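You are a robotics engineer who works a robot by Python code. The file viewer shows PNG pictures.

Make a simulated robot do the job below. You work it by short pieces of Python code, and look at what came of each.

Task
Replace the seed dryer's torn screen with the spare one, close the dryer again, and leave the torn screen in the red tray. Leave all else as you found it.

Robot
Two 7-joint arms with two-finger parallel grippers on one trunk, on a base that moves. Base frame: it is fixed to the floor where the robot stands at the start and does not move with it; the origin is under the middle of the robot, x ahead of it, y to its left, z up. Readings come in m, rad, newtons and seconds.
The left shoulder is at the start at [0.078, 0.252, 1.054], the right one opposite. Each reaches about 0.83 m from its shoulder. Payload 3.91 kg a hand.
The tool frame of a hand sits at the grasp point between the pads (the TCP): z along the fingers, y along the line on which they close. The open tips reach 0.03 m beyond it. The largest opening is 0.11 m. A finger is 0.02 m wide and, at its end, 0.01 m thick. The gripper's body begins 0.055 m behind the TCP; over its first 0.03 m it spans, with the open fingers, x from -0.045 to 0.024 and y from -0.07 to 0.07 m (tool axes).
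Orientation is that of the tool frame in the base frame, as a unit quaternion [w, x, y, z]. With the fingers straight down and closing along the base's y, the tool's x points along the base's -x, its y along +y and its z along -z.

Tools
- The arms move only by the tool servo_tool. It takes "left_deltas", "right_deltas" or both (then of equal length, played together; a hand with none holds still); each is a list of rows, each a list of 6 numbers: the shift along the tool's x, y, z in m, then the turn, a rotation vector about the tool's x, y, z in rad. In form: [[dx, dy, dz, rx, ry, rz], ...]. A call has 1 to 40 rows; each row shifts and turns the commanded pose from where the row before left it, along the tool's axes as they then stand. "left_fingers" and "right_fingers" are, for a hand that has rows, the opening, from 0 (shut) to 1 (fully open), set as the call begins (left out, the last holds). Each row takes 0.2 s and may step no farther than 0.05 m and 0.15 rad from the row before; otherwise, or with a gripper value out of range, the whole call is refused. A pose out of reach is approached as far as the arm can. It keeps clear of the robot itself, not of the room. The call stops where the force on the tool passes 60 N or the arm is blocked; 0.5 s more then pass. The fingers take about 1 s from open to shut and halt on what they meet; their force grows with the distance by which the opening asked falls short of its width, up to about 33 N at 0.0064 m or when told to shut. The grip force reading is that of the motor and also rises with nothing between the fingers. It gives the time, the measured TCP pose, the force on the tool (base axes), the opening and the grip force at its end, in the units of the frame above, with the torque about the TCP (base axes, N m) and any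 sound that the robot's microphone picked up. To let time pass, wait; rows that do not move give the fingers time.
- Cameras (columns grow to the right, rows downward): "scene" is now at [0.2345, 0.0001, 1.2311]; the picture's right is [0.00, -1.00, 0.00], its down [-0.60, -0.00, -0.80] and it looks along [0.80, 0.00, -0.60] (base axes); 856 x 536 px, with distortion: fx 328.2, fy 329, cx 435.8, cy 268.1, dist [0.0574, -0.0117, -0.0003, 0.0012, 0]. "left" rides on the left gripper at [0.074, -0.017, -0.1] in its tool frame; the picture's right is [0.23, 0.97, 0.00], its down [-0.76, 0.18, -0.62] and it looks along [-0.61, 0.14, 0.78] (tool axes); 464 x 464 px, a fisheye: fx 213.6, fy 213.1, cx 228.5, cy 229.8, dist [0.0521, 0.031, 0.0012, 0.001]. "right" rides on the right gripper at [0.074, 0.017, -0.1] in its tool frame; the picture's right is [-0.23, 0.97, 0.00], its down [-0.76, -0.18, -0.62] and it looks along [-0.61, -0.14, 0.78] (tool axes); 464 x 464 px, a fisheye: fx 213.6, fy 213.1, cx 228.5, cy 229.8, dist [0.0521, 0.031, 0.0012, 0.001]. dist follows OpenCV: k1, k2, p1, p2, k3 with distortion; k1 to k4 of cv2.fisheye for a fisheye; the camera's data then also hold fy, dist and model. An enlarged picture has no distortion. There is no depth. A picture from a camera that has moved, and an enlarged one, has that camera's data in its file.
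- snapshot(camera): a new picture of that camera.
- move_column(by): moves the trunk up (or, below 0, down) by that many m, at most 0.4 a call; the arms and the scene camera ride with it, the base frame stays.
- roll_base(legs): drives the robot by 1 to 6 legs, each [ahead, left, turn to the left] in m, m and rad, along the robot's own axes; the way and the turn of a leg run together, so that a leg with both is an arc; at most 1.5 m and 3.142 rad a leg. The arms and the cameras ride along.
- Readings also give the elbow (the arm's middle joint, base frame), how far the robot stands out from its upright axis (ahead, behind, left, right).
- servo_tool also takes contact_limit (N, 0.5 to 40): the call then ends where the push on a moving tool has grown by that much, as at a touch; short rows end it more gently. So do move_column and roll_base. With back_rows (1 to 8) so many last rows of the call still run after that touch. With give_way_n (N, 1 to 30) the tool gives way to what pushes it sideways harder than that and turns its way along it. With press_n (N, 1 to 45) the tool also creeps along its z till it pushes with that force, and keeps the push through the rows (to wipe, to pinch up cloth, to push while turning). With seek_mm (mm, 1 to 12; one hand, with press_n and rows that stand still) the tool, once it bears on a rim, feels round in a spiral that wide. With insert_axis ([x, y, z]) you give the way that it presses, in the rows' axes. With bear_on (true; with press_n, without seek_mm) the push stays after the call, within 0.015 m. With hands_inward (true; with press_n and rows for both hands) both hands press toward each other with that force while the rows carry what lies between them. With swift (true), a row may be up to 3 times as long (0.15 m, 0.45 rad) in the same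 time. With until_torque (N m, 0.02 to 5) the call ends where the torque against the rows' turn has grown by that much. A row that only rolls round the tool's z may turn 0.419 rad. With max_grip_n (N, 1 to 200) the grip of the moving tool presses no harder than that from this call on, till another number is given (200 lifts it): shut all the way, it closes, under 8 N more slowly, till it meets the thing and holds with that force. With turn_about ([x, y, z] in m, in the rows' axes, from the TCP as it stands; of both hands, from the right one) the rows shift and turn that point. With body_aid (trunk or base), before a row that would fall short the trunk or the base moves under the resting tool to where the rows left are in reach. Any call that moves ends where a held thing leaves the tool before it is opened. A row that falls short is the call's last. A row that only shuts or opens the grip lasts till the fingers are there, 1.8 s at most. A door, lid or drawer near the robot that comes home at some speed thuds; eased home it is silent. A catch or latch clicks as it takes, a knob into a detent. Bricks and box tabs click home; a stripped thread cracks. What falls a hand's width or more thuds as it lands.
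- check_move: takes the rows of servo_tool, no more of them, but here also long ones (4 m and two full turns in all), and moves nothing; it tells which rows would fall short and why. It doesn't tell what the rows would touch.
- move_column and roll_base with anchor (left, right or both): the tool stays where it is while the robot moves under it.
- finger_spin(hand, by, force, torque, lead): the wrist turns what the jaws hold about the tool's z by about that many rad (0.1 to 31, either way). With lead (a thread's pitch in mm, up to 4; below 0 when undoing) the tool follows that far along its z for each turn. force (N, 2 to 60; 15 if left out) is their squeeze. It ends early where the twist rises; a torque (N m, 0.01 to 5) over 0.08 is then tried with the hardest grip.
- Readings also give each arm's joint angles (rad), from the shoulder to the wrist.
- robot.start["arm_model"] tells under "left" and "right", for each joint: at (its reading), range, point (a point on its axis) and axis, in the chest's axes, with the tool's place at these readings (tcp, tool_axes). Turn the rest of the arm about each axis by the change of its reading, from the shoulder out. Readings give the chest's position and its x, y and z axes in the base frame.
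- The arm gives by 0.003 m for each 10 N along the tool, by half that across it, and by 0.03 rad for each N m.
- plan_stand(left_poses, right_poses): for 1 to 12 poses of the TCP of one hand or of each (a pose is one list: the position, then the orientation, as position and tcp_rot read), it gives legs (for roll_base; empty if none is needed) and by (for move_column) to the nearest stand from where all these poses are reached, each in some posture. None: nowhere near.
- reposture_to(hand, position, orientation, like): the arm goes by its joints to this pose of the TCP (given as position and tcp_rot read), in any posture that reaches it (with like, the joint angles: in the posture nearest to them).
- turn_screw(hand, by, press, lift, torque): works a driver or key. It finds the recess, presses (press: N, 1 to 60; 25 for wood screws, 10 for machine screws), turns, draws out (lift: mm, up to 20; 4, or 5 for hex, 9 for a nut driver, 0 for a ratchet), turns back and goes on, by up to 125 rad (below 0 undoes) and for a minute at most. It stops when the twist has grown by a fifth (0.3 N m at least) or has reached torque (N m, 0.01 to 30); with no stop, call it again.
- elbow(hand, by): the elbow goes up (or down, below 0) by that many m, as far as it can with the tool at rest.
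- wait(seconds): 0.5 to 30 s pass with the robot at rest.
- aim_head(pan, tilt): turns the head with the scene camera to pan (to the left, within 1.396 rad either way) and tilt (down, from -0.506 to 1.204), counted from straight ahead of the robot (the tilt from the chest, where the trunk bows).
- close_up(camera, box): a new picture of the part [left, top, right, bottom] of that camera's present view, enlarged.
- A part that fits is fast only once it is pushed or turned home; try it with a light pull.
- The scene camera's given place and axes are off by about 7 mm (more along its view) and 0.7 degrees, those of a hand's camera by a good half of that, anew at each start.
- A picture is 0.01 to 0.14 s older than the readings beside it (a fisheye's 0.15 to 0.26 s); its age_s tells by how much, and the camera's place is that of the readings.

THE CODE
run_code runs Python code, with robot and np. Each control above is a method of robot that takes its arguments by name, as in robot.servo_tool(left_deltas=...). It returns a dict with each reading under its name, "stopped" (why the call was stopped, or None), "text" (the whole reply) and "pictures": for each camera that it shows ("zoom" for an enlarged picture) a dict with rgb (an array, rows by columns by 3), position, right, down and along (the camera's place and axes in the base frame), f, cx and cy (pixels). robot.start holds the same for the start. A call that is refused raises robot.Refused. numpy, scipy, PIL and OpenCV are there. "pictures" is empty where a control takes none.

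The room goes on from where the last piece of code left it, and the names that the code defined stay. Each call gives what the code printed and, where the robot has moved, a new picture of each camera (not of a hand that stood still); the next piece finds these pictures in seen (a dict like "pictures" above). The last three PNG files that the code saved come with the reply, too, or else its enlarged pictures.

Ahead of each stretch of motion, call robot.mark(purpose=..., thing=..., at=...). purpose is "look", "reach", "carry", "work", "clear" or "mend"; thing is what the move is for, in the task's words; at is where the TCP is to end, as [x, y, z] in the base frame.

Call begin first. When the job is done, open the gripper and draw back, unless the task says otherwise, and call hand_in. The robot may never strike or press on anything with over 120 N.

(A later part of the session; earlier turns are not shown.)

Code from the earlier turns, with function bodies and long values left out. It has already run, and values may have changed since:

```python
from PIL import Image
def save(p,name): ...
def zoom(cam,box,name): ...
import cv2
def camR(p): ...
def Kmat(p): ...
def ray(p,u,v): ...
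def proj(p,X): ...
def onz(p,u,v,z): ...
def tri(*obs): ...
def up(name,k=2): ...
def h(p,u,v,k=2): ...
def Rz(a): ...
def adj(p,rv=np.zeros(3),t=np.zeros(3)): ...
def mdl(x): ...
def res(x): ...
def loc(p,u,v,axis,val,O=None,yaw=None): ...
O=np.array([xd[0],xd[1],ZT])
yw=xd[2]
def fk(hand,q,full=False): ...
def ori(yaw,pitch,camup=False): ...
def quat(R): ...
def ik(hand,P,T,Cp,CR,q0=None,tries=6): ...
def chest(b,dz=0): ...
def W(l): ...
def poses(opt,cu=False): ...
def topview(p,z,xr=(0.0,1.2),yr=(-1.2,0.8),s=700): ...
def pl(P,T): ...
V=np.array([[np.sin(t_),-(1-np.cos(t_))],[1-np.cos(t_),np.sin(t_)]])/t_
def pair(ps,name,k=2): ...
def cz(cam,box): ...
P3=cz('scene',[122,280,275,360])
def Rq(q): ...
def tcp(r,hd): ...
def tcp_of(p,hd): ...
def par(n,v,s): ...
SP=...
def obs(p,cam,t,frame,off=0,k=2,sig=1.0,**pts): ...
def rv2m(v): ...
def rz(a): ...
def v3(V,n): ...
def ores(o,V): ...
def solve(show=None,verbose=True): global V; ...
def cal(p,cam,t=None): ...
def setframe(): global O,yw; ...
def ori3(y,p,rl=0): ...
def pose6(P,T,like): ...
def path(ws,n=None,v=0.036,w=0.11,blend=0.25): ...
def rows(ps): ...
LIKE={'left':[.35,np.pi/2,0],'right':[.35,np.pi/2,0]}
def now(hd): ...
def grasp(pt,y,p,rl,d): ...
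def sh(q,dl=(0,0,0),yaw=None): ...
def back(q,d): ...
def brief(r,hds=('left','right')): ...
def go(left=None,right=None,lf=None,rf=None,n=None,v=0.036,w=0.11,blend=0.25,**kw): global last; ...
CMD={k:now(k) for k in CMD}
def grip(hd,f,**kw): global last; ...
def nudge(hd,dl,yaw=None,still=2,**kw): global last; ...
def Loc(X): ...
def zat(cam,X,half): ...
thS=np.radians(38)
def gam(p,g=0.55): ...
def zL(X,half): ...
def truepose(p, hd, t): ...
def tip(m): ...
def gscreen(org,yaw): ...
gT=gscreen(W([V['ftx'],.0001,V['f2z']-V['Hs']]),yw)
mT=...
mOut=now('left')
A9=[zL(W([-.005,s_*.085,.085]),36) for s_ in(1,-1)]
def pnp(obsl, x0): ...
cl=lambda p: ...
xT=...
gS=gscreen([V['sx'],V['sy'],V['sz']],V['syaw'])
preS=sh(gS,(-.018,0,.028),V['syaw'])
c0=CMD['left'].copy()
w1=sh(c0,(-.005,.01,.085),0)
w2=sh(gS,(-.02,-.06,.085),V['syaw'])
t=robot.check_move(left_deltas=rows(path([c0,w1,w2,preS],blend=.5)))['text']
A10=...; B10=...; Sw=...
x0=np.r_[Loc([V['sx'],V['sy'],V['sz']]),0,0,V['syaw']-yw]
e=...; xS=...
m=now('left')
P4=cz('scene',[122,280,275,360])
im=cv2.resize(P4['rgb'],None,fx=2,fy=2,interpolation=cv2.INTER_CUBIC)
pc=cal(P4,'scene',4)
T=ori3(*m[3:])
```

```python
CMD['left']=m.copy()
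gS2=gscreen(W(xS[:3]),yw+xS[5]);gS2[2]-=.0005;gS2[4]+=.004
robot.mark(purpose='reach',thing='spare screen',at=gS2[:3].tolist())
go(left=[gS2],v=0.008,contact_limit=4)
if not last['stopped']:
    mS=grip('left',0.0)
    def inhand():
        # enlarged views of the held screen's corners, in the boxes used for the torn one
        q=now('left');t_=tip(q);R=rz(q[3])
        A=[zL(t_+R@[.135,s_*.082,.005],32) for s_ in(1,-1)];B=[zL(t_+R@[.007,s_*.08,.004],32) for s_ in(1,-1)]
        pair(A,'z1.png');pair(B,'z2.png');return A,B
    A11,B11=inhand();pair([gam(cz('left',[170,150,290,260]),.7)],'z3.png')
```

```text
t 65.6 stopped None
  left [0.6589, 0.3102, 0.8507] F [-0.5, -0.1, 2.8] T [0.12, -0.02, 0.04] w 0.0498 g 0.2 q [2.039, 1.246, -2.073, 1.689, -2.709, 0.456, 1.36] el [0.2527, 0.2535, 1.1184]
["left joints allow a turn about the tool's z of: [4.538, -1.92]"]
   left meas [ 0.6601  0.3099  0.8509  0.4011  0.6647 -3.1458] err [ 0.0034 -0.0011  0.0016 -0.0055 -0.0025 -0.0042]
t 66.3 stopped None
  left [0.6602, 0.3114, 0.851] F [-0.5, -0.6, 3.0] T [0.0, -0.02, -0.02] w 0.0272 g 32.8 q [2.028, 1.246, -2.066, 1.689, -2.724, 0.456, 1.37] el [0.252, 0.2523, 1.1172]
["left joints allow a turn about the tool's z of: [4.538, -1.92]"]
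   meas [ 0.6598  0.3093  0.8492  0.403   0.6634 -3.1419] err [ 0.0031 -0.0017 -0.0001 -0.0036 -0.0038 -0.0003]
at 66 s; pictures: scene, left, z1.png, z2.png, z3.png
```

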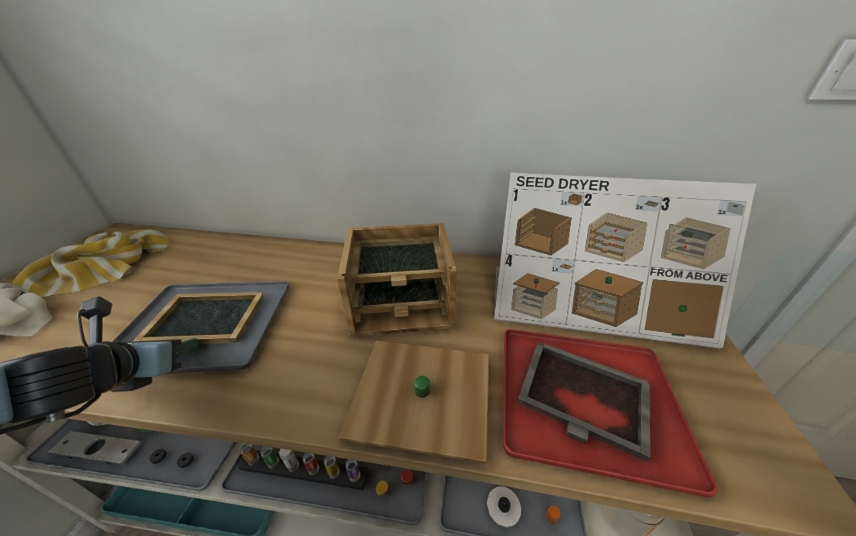

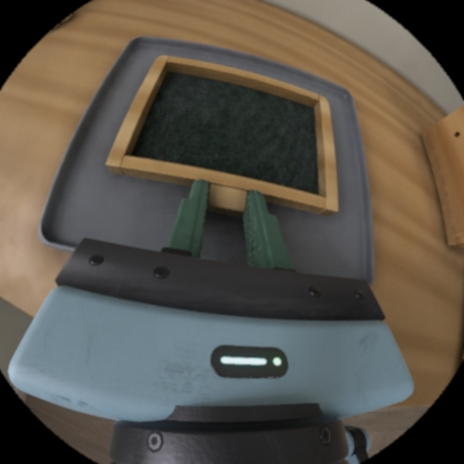

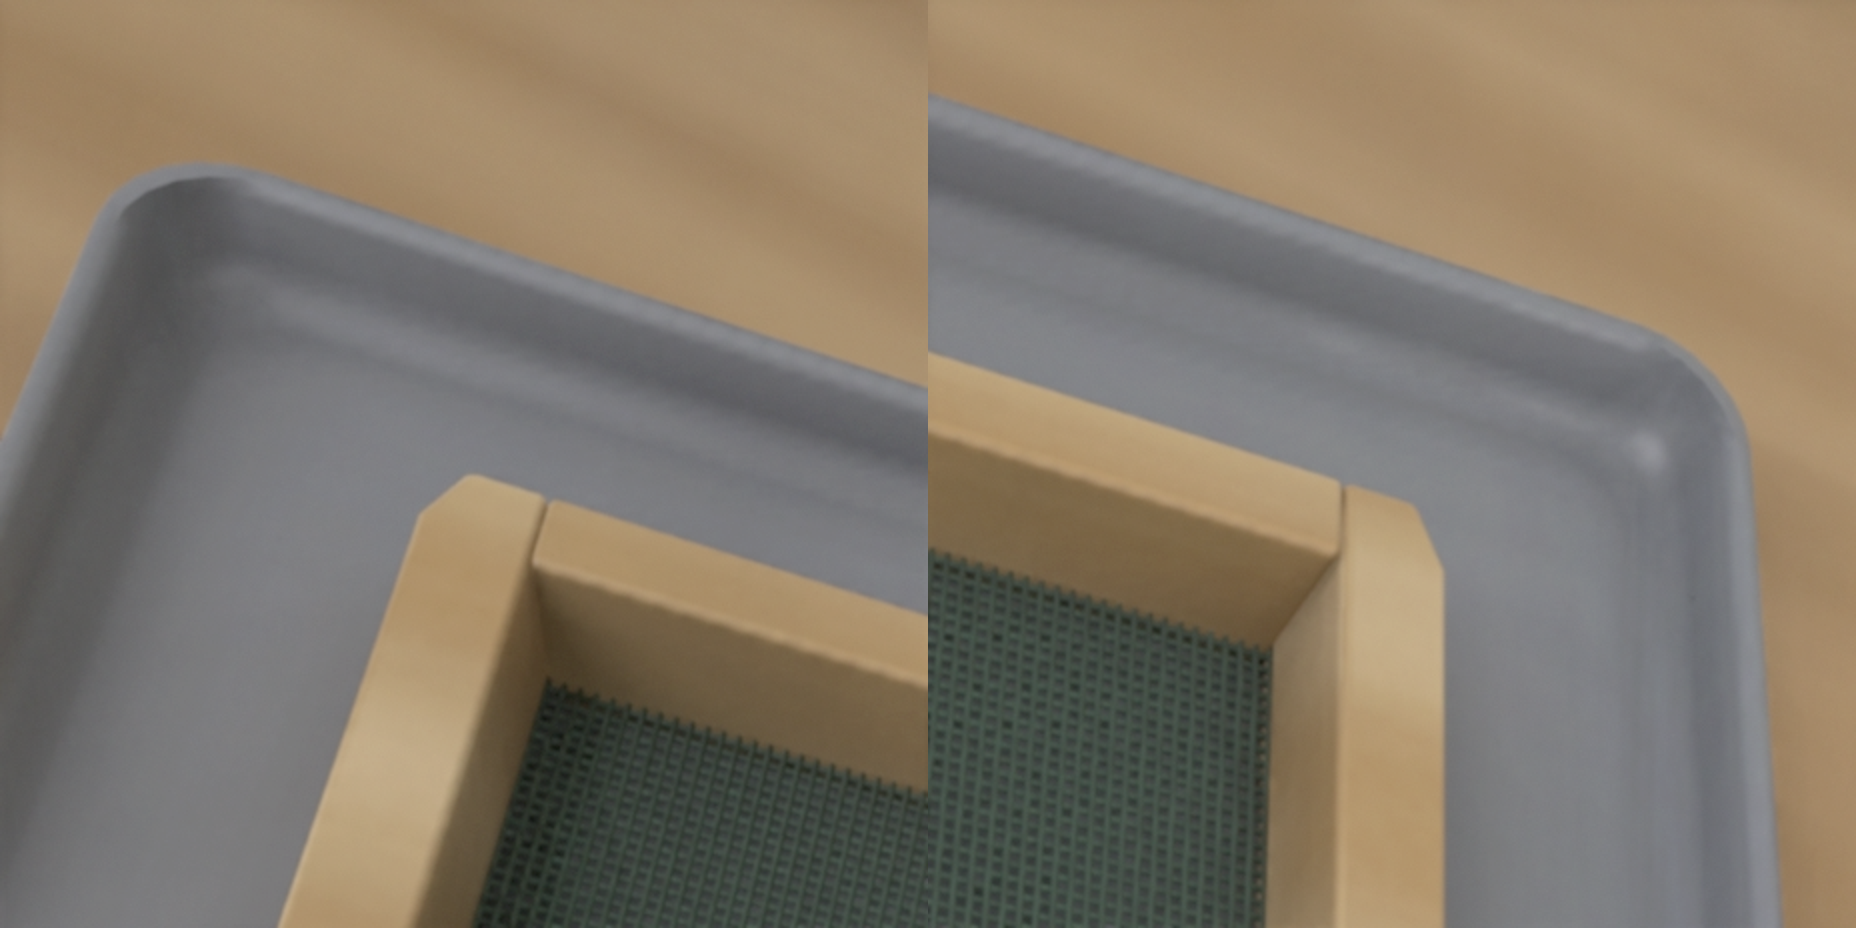

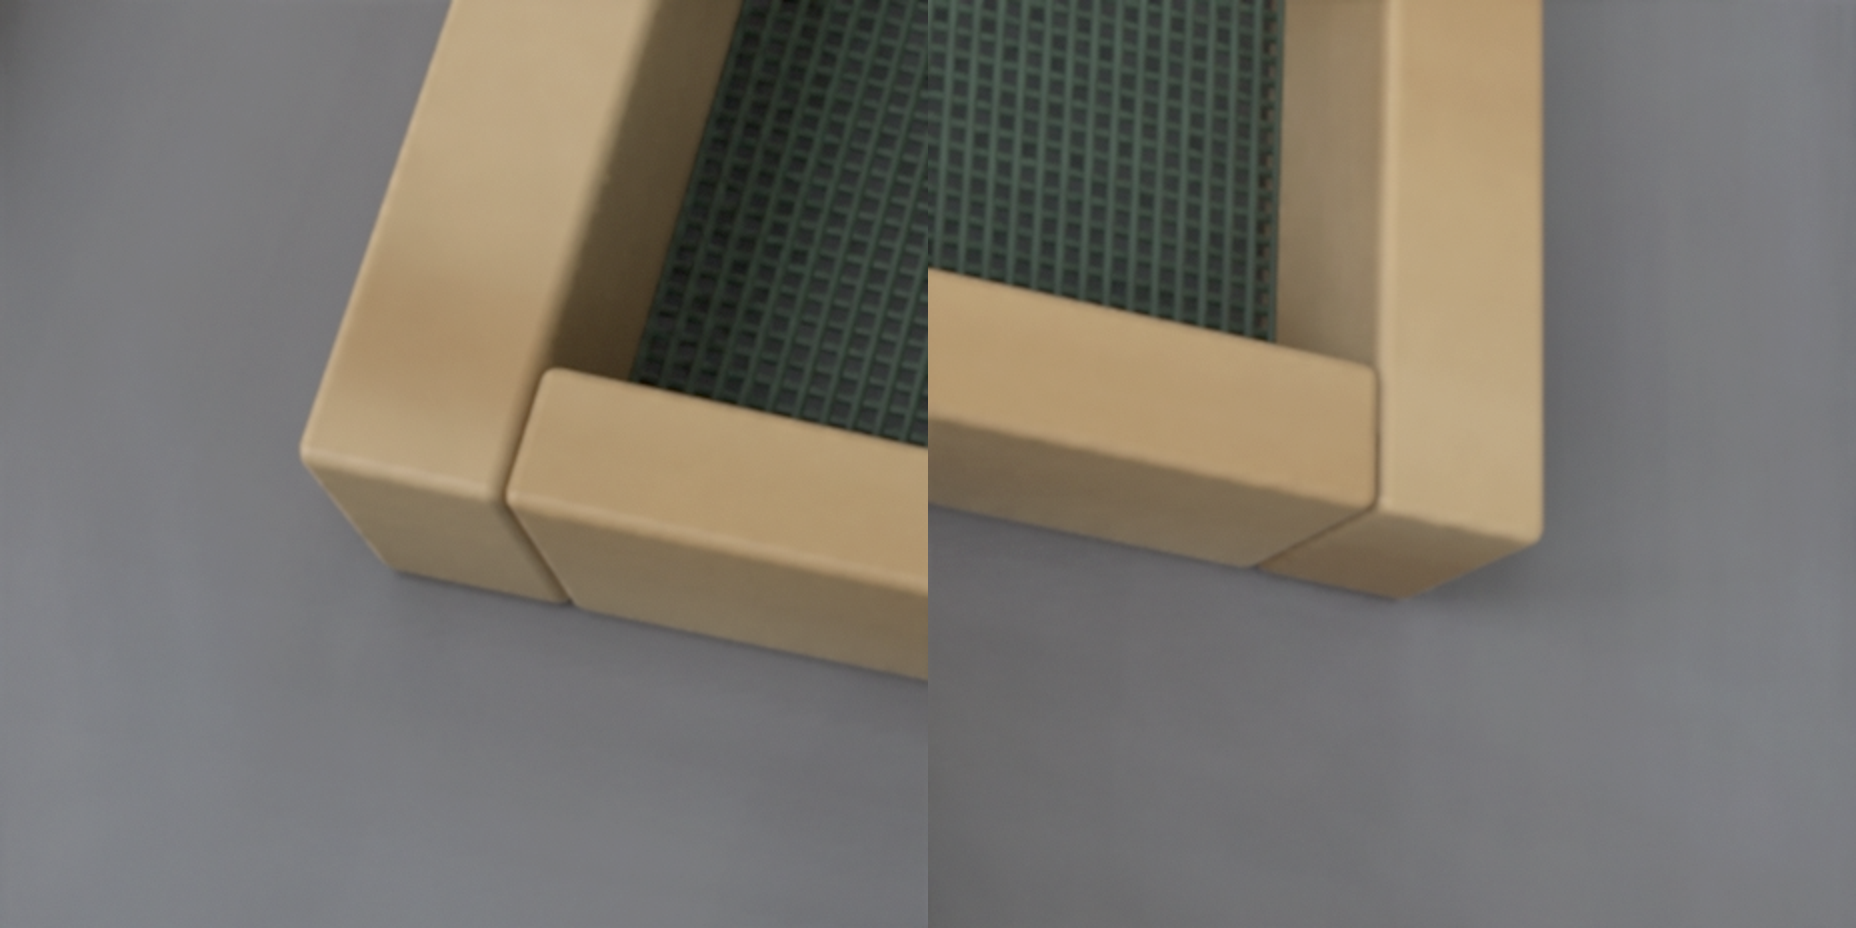

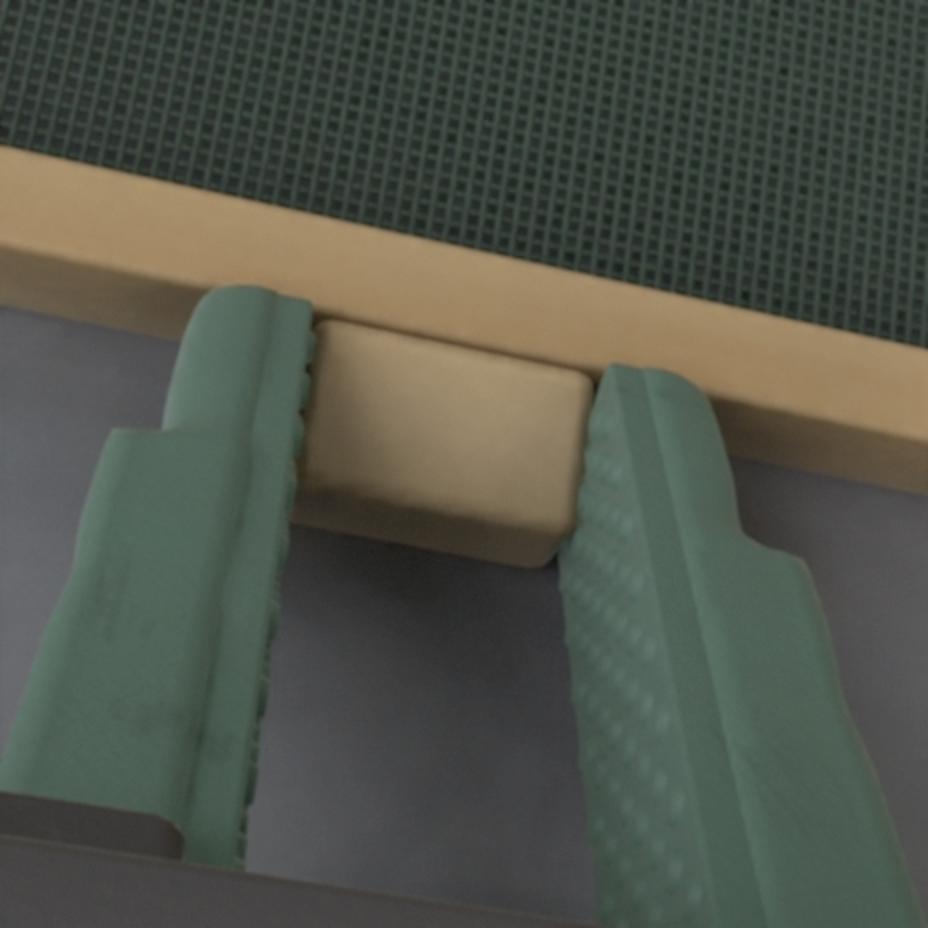

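```python
CMD['left']=now('left')
def tipL(l,dy=0): return grasp(W(l),yw+dy,thS,-np.pi,.03)
c0=CMD['left'].copy();print(Loc(tip(c0)))
front=tipL([-.156,.0005,.0805])
ws=[sh(c0,(-.004,0,.045)),tipL([-.158,.225,.088],-.08),tipL([-.160,.08,.084],-.01),front]
ps=path([c0]+ws,v=.026,w=.08,blend=.45)
def clear(q):
    pts=np.array([(x,y,0) for x in np.linspace(.004,.137,12) for y in np.linspace(-.091,.091,15)])@rz(q[3]).T+tip(q)
    l=(pts-O)@rz(yw);return np.hypot(np.maximum(-l[:,0],0),np.maximum(np.abs(l[:,1])-.1045,0)).min()
print([round(float(clear(q)),3) for q in ps])
t=robot.check_move(left_deltas=rows(ps))['text'];print(t)
if t.startswith('every') and min(clear(q) for q in ps)>.016:
    robot.mark(purpose='carry',thing='spare screen',at=gT[:3].tolist())
    go(left=ws,v=.026,w=.08,blend=.45)
    A12=[zL(W([-.005,s_*.085,.085]),36) for s_ in(1,-1)];pair(A12,'z1.png')
    B12=[zL(W([-.149,s_*.08,.085]),32) for s_ in(1,-1)];pair(B12,'z2.png')
    S12=gam(cz('scene',[335,258,467,330]));pair([S12],'z3.png')
```

```text
[0.0125 0.4065 0.0085]
[0.202, 0.202, 0.202, 0.2, 0.187, 0.168, 0.149, 0.13, 0.111, 0.091, 0.072, 0.053, 0.034, 0.022, 0.024, 0.025, 0.024, 0.023, 0.022, 0.022, 0.021, 0.02, 0.019, 0.019]
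every row is in reach
t 71.2 stopped None
  left [0.6943, -0.1267, 0.9227] F [0.8, -0.5, -1.6] T [0.01, 0.04, -0.01] w 0.0272 g 32.9 q [2.084, 0.293, -1.915, 2.149, -2.536, 1.696, 2.077] el [0.517, 0.0964, 1.1355]
["left joints allow a turn about the tool's z of: [2.967, -1.222]"]
   left meas [ 0.6944 -0.128   0.9225  0.4689  0.6656 -3.1527] err [ 0.0004  0.0024  0.0013 -0.0009  0.0024 -0.0111]
at 71 s; pictures: scene, left, z1.png, z2.png, z3.png
```

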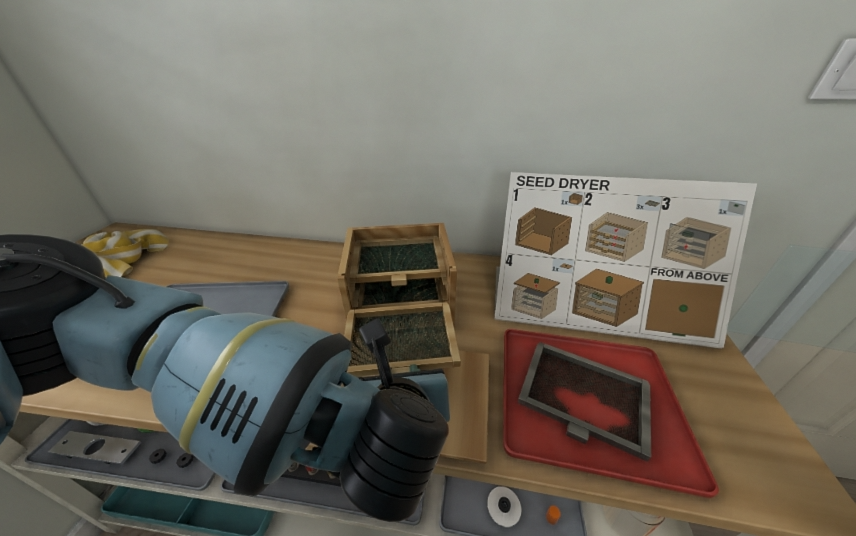

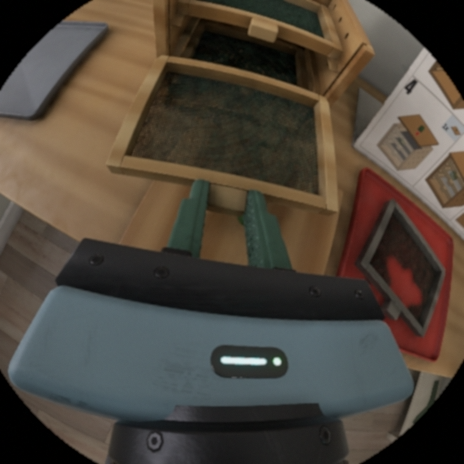

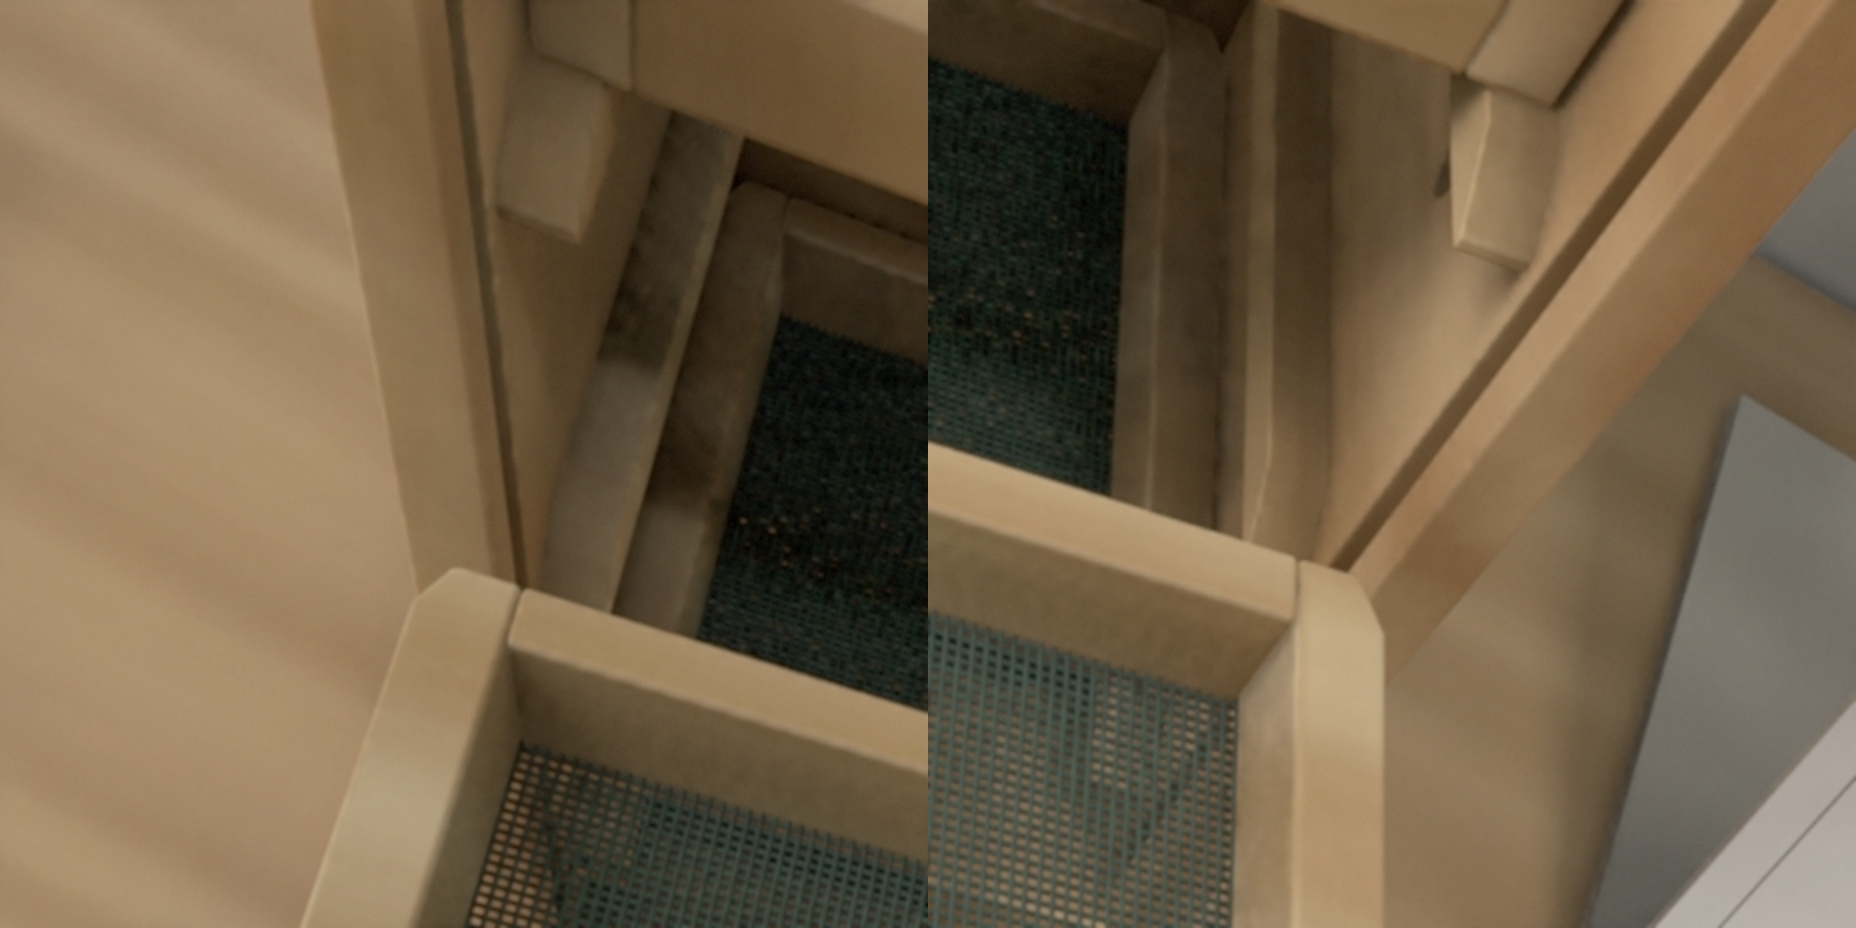

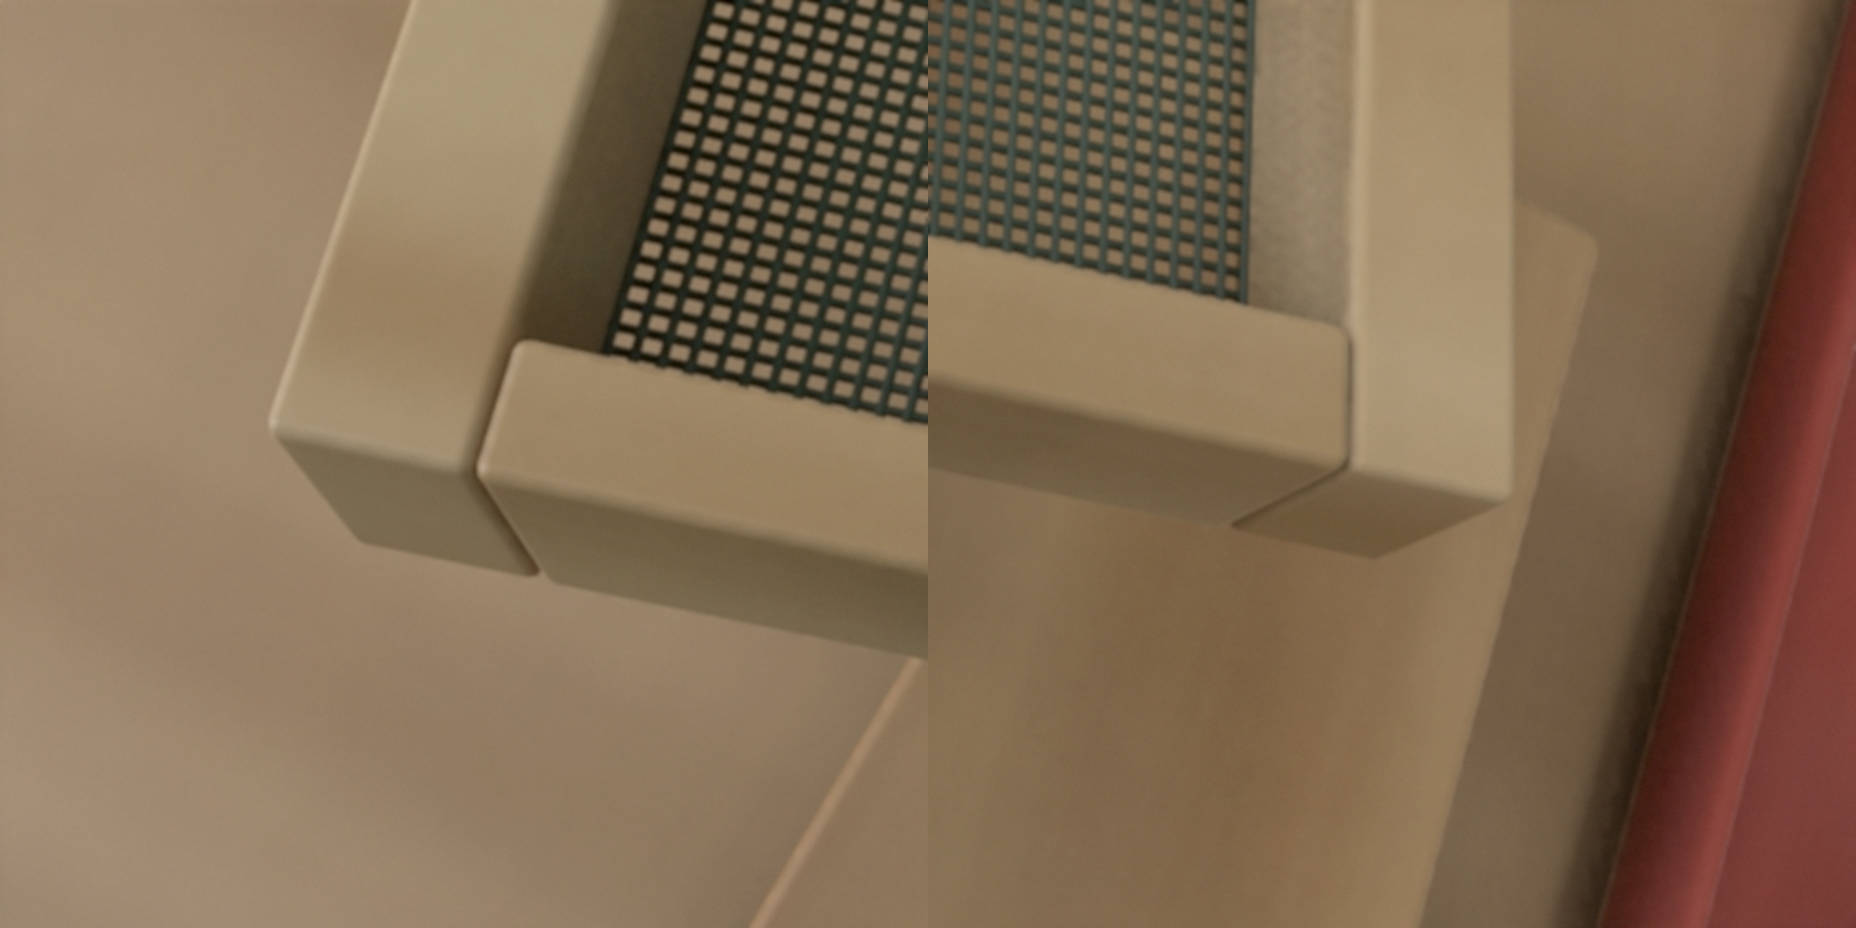

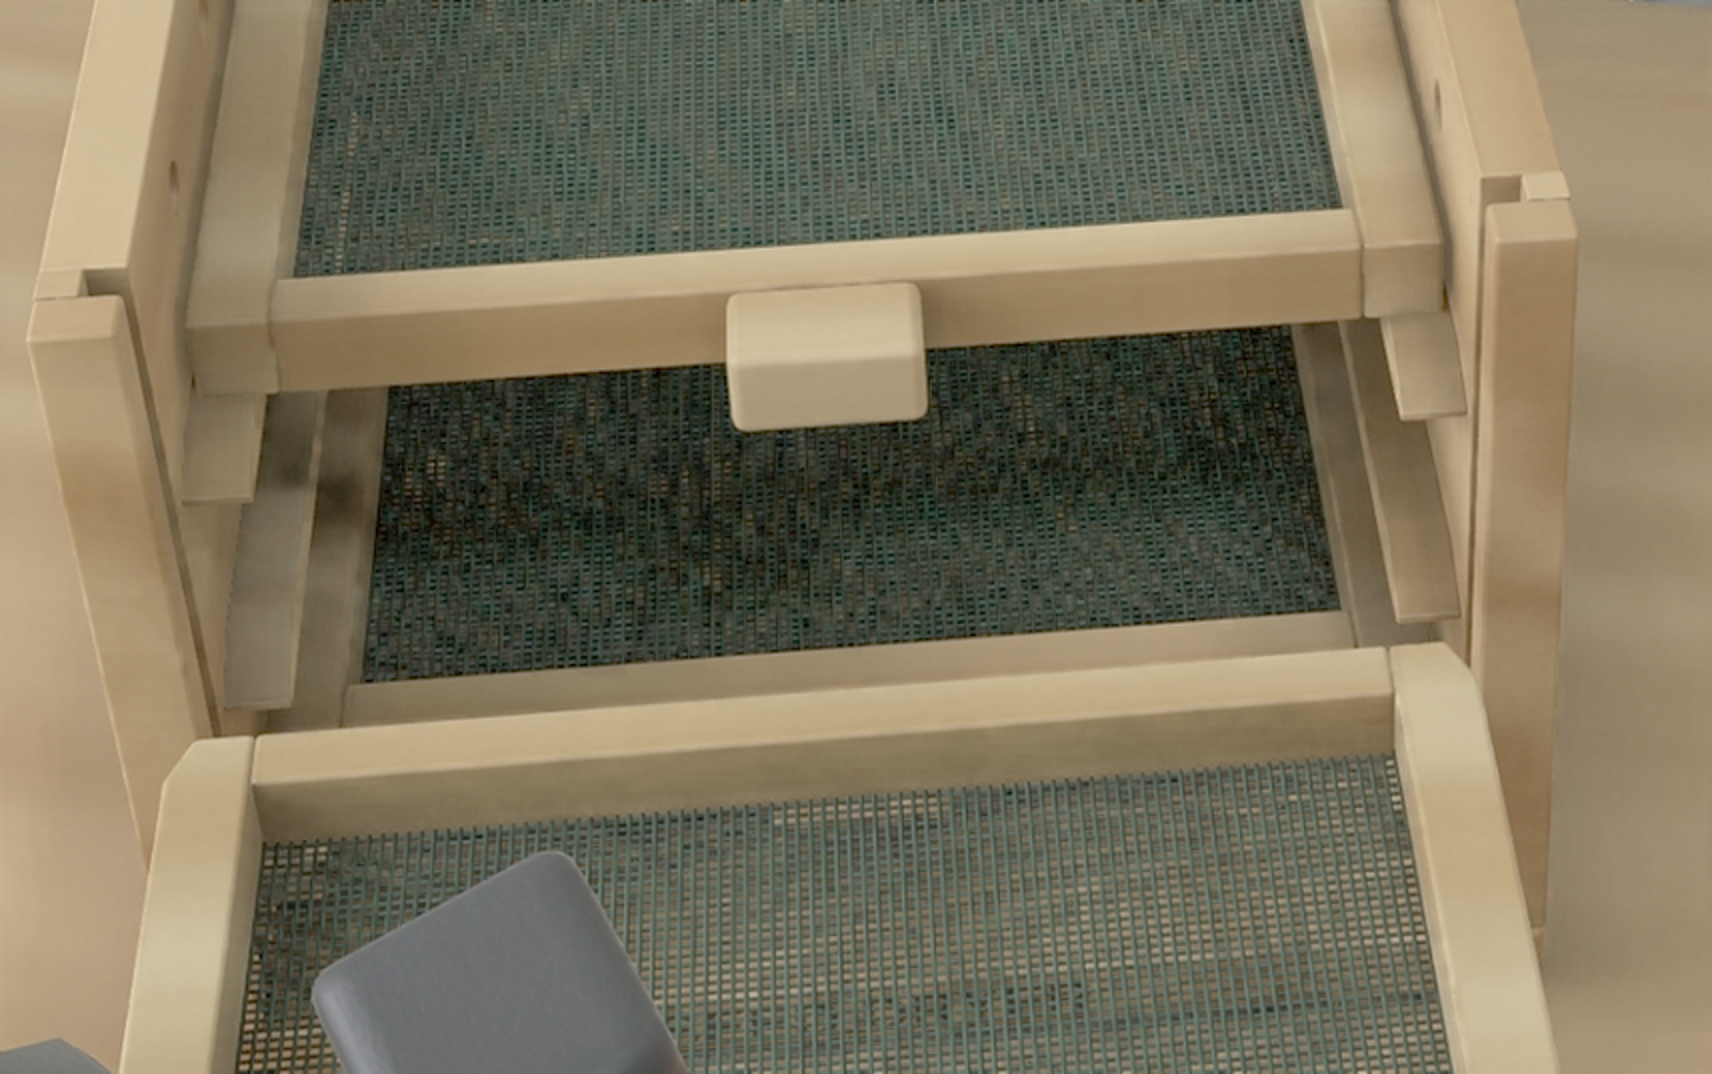

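```python
xI,e=pnp([(cl(A12[0]),0,dict(sBLt=(523,586),iBL=(506,644))),(cl(A12[1]),928,dict(sBRt=(1299,558),iBR=(1295,620))),(cl(B12[0]),0,dict(sFLt=(474,471),sFLb=(544,579),iFL=(515,337))),(cl(B12[1]),928,dict(sFRt=(1349,466),sFRb=(1226,526),iFR=(1352,329)))],[-.148,0,.07,0,0,0]);print('spare',xI,e,'\ntorn ',xT)
SP.update(f1BL='ftx+Ds,t1y+Ws/2-bw,f1z',f1BR='ftx+Ds,t1y-Ws/2+bw,f1z')
for A,pts in ((A9,[(609,107),(1432,88),(783,222),(1146,40)]),(A12,[(634,92),(1466,75),(789,197),(1171,12)])):
    print([ (loc(*h(cl(A[i%2]),u-928*(i%2),v),2,eval(SP[n],{},V)[2],O,yw)-eval(SP[n],{},V))[:2] for i,(n,(u,v)) in enumerate(zip(('f3Lb','f3Rb','f1BL','f1BR'),pts))])
sc=cal(S12,'scene',4)
print('scene ref',[loc(*h(sc,u,v),2,V['f3z'],O,yw) for u,v in((268,321),(1363,246))])
for z in (.085,.088): print('scene back seams',[loc(*h(sc,u,v),2,z,O,yw) for u,v in((256,736),(1388,646))])
print('now',now('left'),'\nout',mOut)
```

```text
spare [-0.1491  0.0024  0.0751 -0.0081  0.004  -0.0039] 1.3283724611765138 
torn  [-0.1482  0.0005  0.0714  0.0006  0.0046 -0.0024]
[array([-0.0013, -0.0014]), array([-0.0018, -0.0011]), array([-0.002 , -0.0015]), array([-0.0018, -0.0015])]
[array([ 0.0016, -0.0031]), array([ 0.002 , -0.0049]), array([ 0.0017, -0.0028]), array([ 0.0024, -0.0047])]
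scene ref [array([0.0352, 0.0794, 0.1208]), array([ 0.0355, -0.0794,  0.1208])]
scene back seams [array([-0.0131,  0.0822,  0.085 ]), array([-0.0123, -0.0774,  0.085 ])]
scene back seams [array([-0.0163,  0.0815,  0.088 ]), array([-0.0155, -0.0769,  0.088 ])]
now [ 0.6944 -0.128   0.9225  0.4689  0.6656 -3.1527] 
out [ 0.6972 -0.1287  0.9192  0.4665  0.6618 -3.1405]
at 71 s; pictures: none, as the robot has not moved
```

```python
last=robot.wait(seconds=0.5);brief(last,['left']);print(now('left'))
A12=[zL(W([-.005,s_*.085,.085]),36) for s_ in(1,-1)];pair(A12,'z1.png')
S12=gam(cz('scene',[335,258,467,330]));pair([S12],'z3.png')
```

```text
t 71.7 stopped None
  left [0.6941, -0.1266, 0.9225] F [0.7, 0.0, -0.8] T [-0.02, 0.03, 0.0] w 0.0272 g 32.9 q [2.082, 0.295, -1.916, 2.15, -2.538, 1.696, 2.077] el [0.5176, 0.097, 1.1356]
[ 0.6942 -0.1279  0.9223  0.4679  0.6656 -3.1526]
at 72 s; pictures: scene, z1.png, z3.png
```

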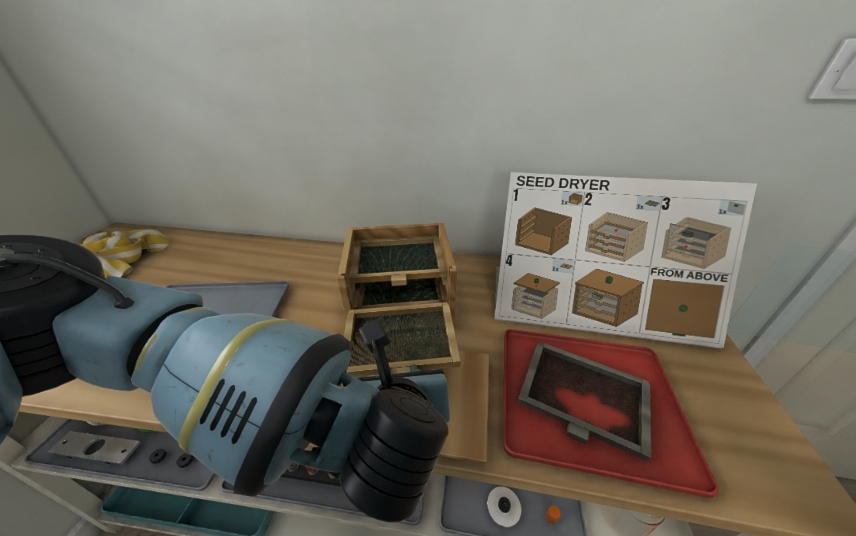

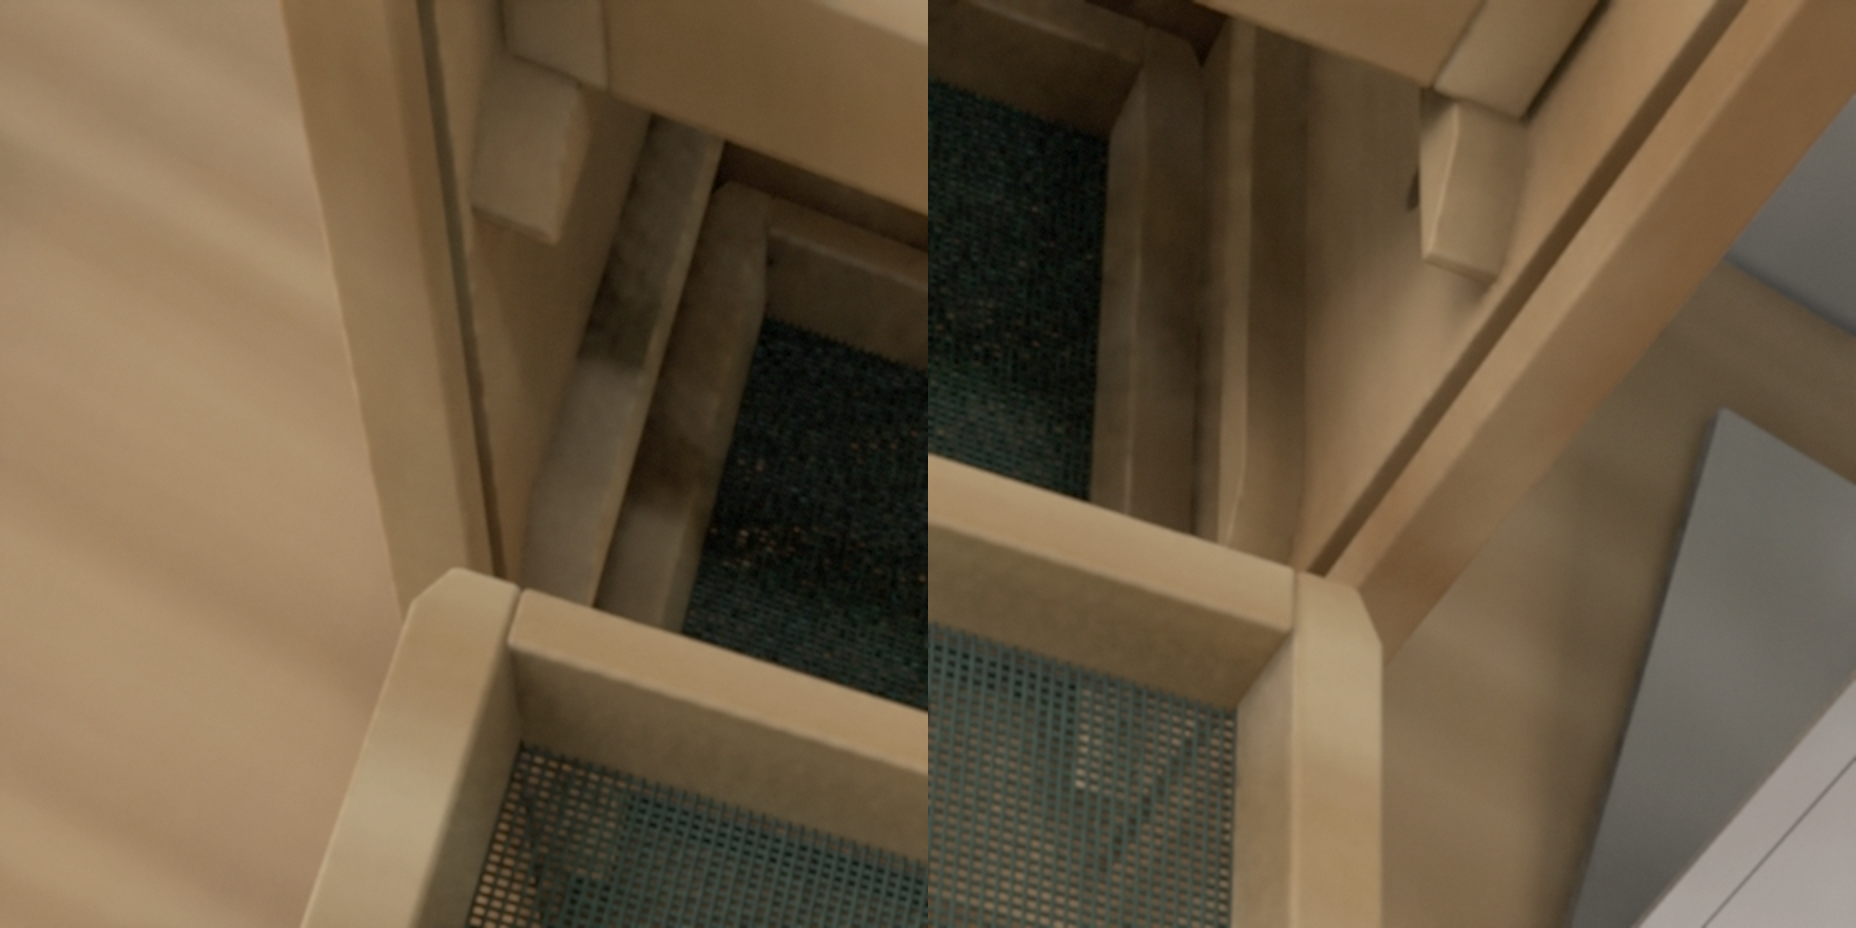

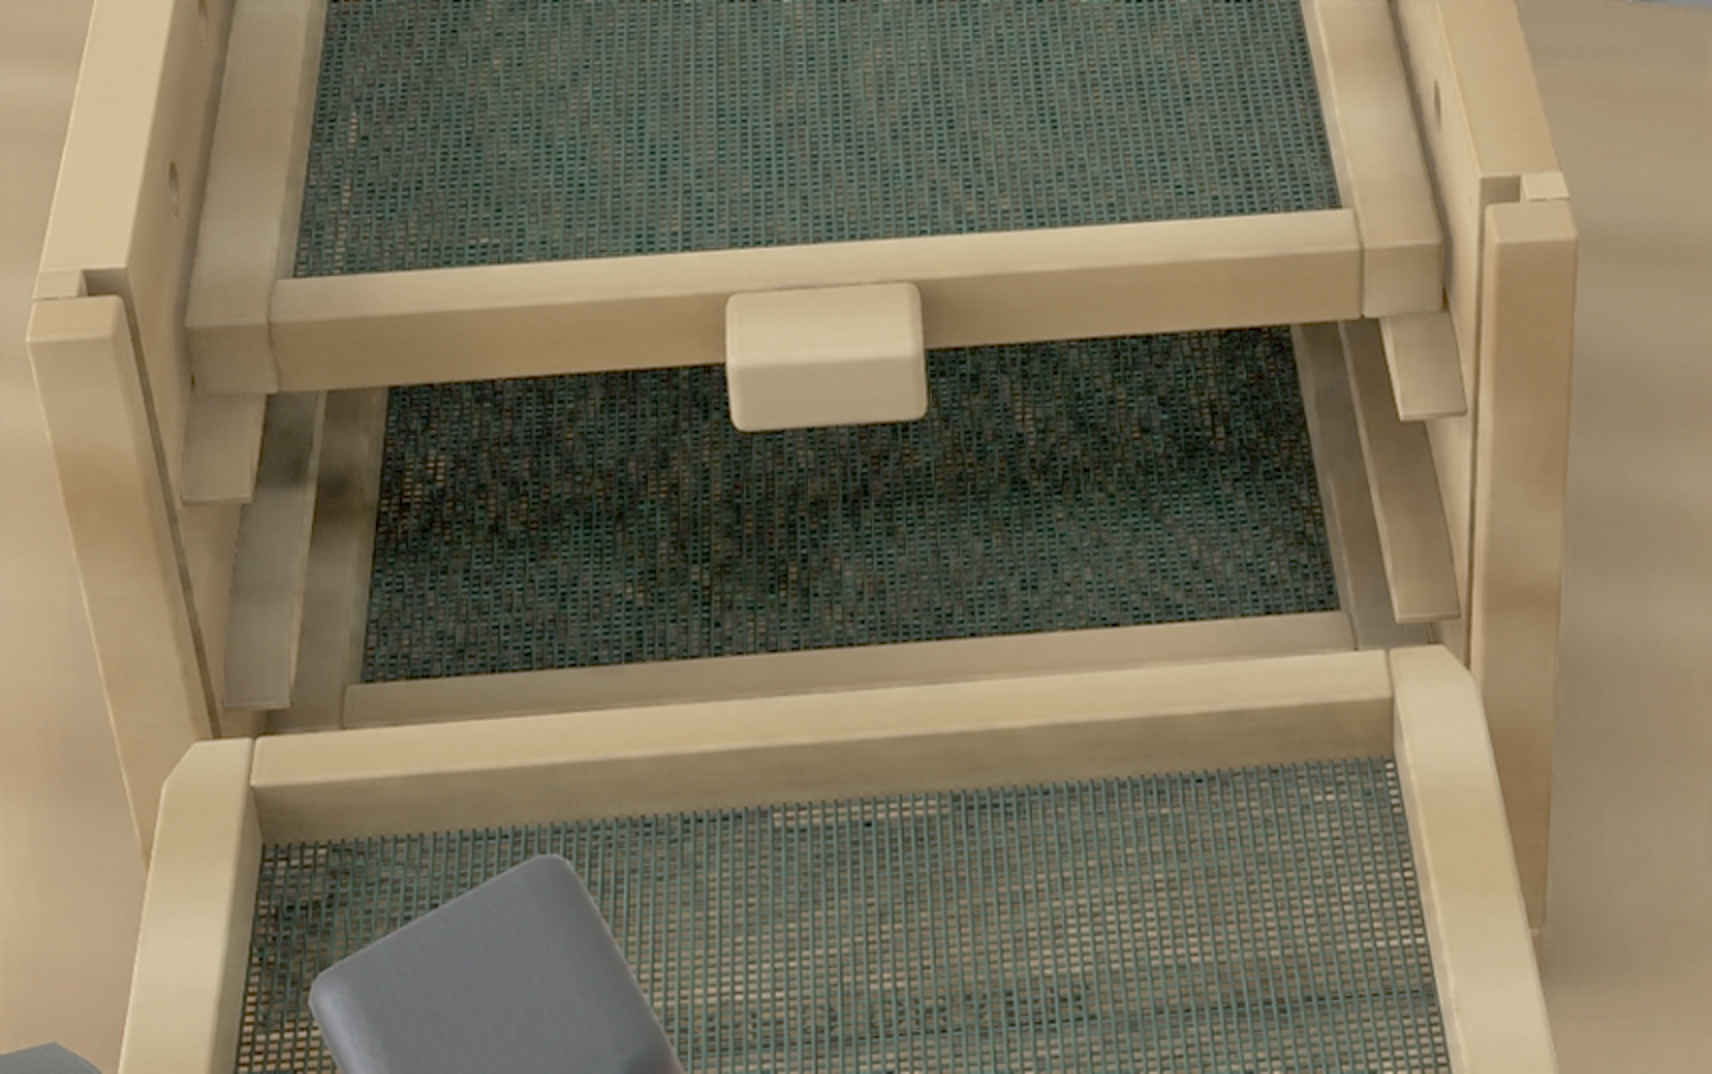

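```python
offs=np.array([(loc(*h(cl(A12[i%2]),u-928*(i%2),v),2,eval(SP[n],{},V)[2],O,yw)-eval(SP[n],{},V))[:2] for i,(n,(u,v)) in enumerate(zip(('f3Lb','f3Rb','f1BL','f1BR'),[(609,93),(1433,90),(771,199),(1148,27)]))]);print(offs)
assert abs(offs[:,1].mean())<.002
m=now('left');CMD['left']=m.copy()
cur=np.array([-.1490,.0030,.0747,-.0081,.004,-.0045])
def moved(m,cur,tgt):
    # tool pose that takes a held thing from pose cur to pose tgt (dryer frame)
    Rc=rz(yw+cur[5])@rv2m([cur[3],cur[4],0]);Rt=rz(yw+tgt[5])@rv2m([tgt[3],tgt[4],0]);D=Rt@Rc.T
    return pose6(W(tgt[:3])+D@(m[:3]-W(cur[:3])),D@ori3(*m[3:]),m[3:])
ws=[moved(m,cur,[-.138,0,.072,0,0,0]),moved(m,cur,[.0,0.0003,.071,0,0,0]),moved(m,cur,[.032,0.0003,.0695,0,0,0])];print(ws)
robot.mark(purpose='work',thing='spare screen',at=ws[-1][:3].tolist())
go(left=ws,v=0.01,contact_limit=5)
print(Loc(tip(now('left'))),Loc(tip(mT)))
```

```text
[[-0.0006 -0.0006]
 [-0.0009 -0.0006]
 [-0.0012  0.0001]
 [-0.0006 -0.0005]]
[array([ 0.7054, -0.126 ,  0.9194,  0.4788,  0.6615, -3.1424]), array([ 0.8283, -0.0632,  0.9184,  0.4788,  0.6615, -3.1424]), array([ 0.8569, -0.0487,  0.9169,  0.4788,  0.6615, -3.1424])]
t 79.5 stopped None
  left [0.8567, -0.0501, 0.9186] F [-1.6, 2.1, -0.6] T [0.0, 0.05, 0.13] w 0.0272 g 33.4 q [2.058, 0.279, -1.894, 1.536, -2.51, 1.23, 1.714] el [0.5204, 0.0919, 1.1275]
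["left joints allow a turn about the tool's z of: [5.061, -1.745]"]
   left meas [ 0.8589 -0.0499  0.9178  0.4786  0.6605 -3.1412] err [ 0.002  -0.0012  0.0008 -0.0002 -0.0011  0.0012]
[ 0.0274 -0.0022  0.0772] [ 0.0316 -0.0009  0.076 ]
at 80 s; pictures: scene, left
```

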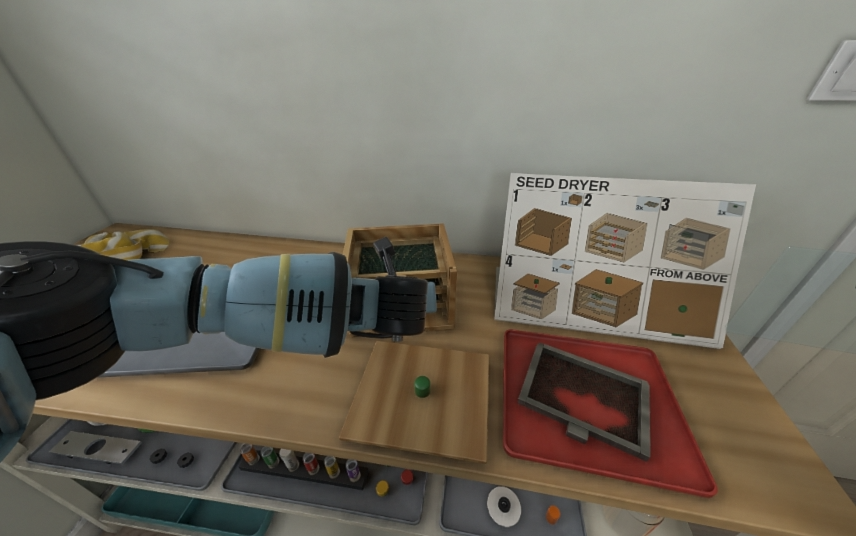

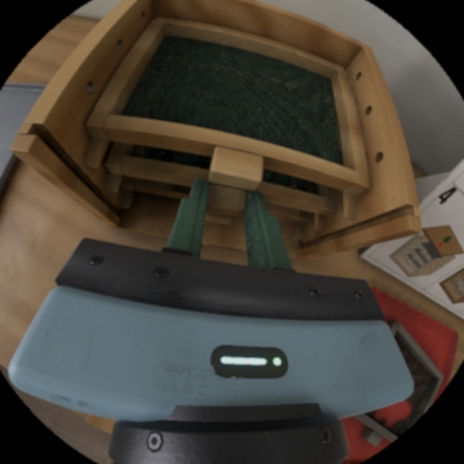

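```python
q=sh(CMD['left'],(.001,.0014,-.0008));q[3]-=.005
go(left=[q,sh(q,(.0055,0,0))],v=0.0015,contact_limit=3)
print(Loc(tip(now('left'))))
A13=[zL(W([.025,s_*.082,.105]),45) for s_ in(1,-1)];pair(A13,'z1.png')
```

```text
t 81.5 stopped stopped in row 7 (left hand): the force on the tool changed by as much as was asked; the commanded pose now lies on the row's line, as far along as the tool got
  left [0.8612, -0.0473, 0.9189] F [-1.2, -0.5, 0.0] T [-0.01, 0.01, 0.04] w 0.0272 g 32.6 q [2.054, 0.278, -1.892, 1.522, -2.51, 1.22, 1.705] el [0.5211, 0.0904, 1.1266]
["left joints allow a turn about the tool's z of: [5.061, -1.745]", "stopped in row 7 (left hand): the force on the tool changed by as much as was asked; the commanded pose now lies on the row's line, as far along as the tool got"]
   left meas [ 0.8605 -0.0476  0.9168  0.4769  0.6602 -3.1415] err [-0.0015 -0.0031  0.0007  0.0031 -0.0013  0.0009]
[ 0.03   -0.0009  0.0762]
at 82 s; pictures: scene, left, z1.png
```

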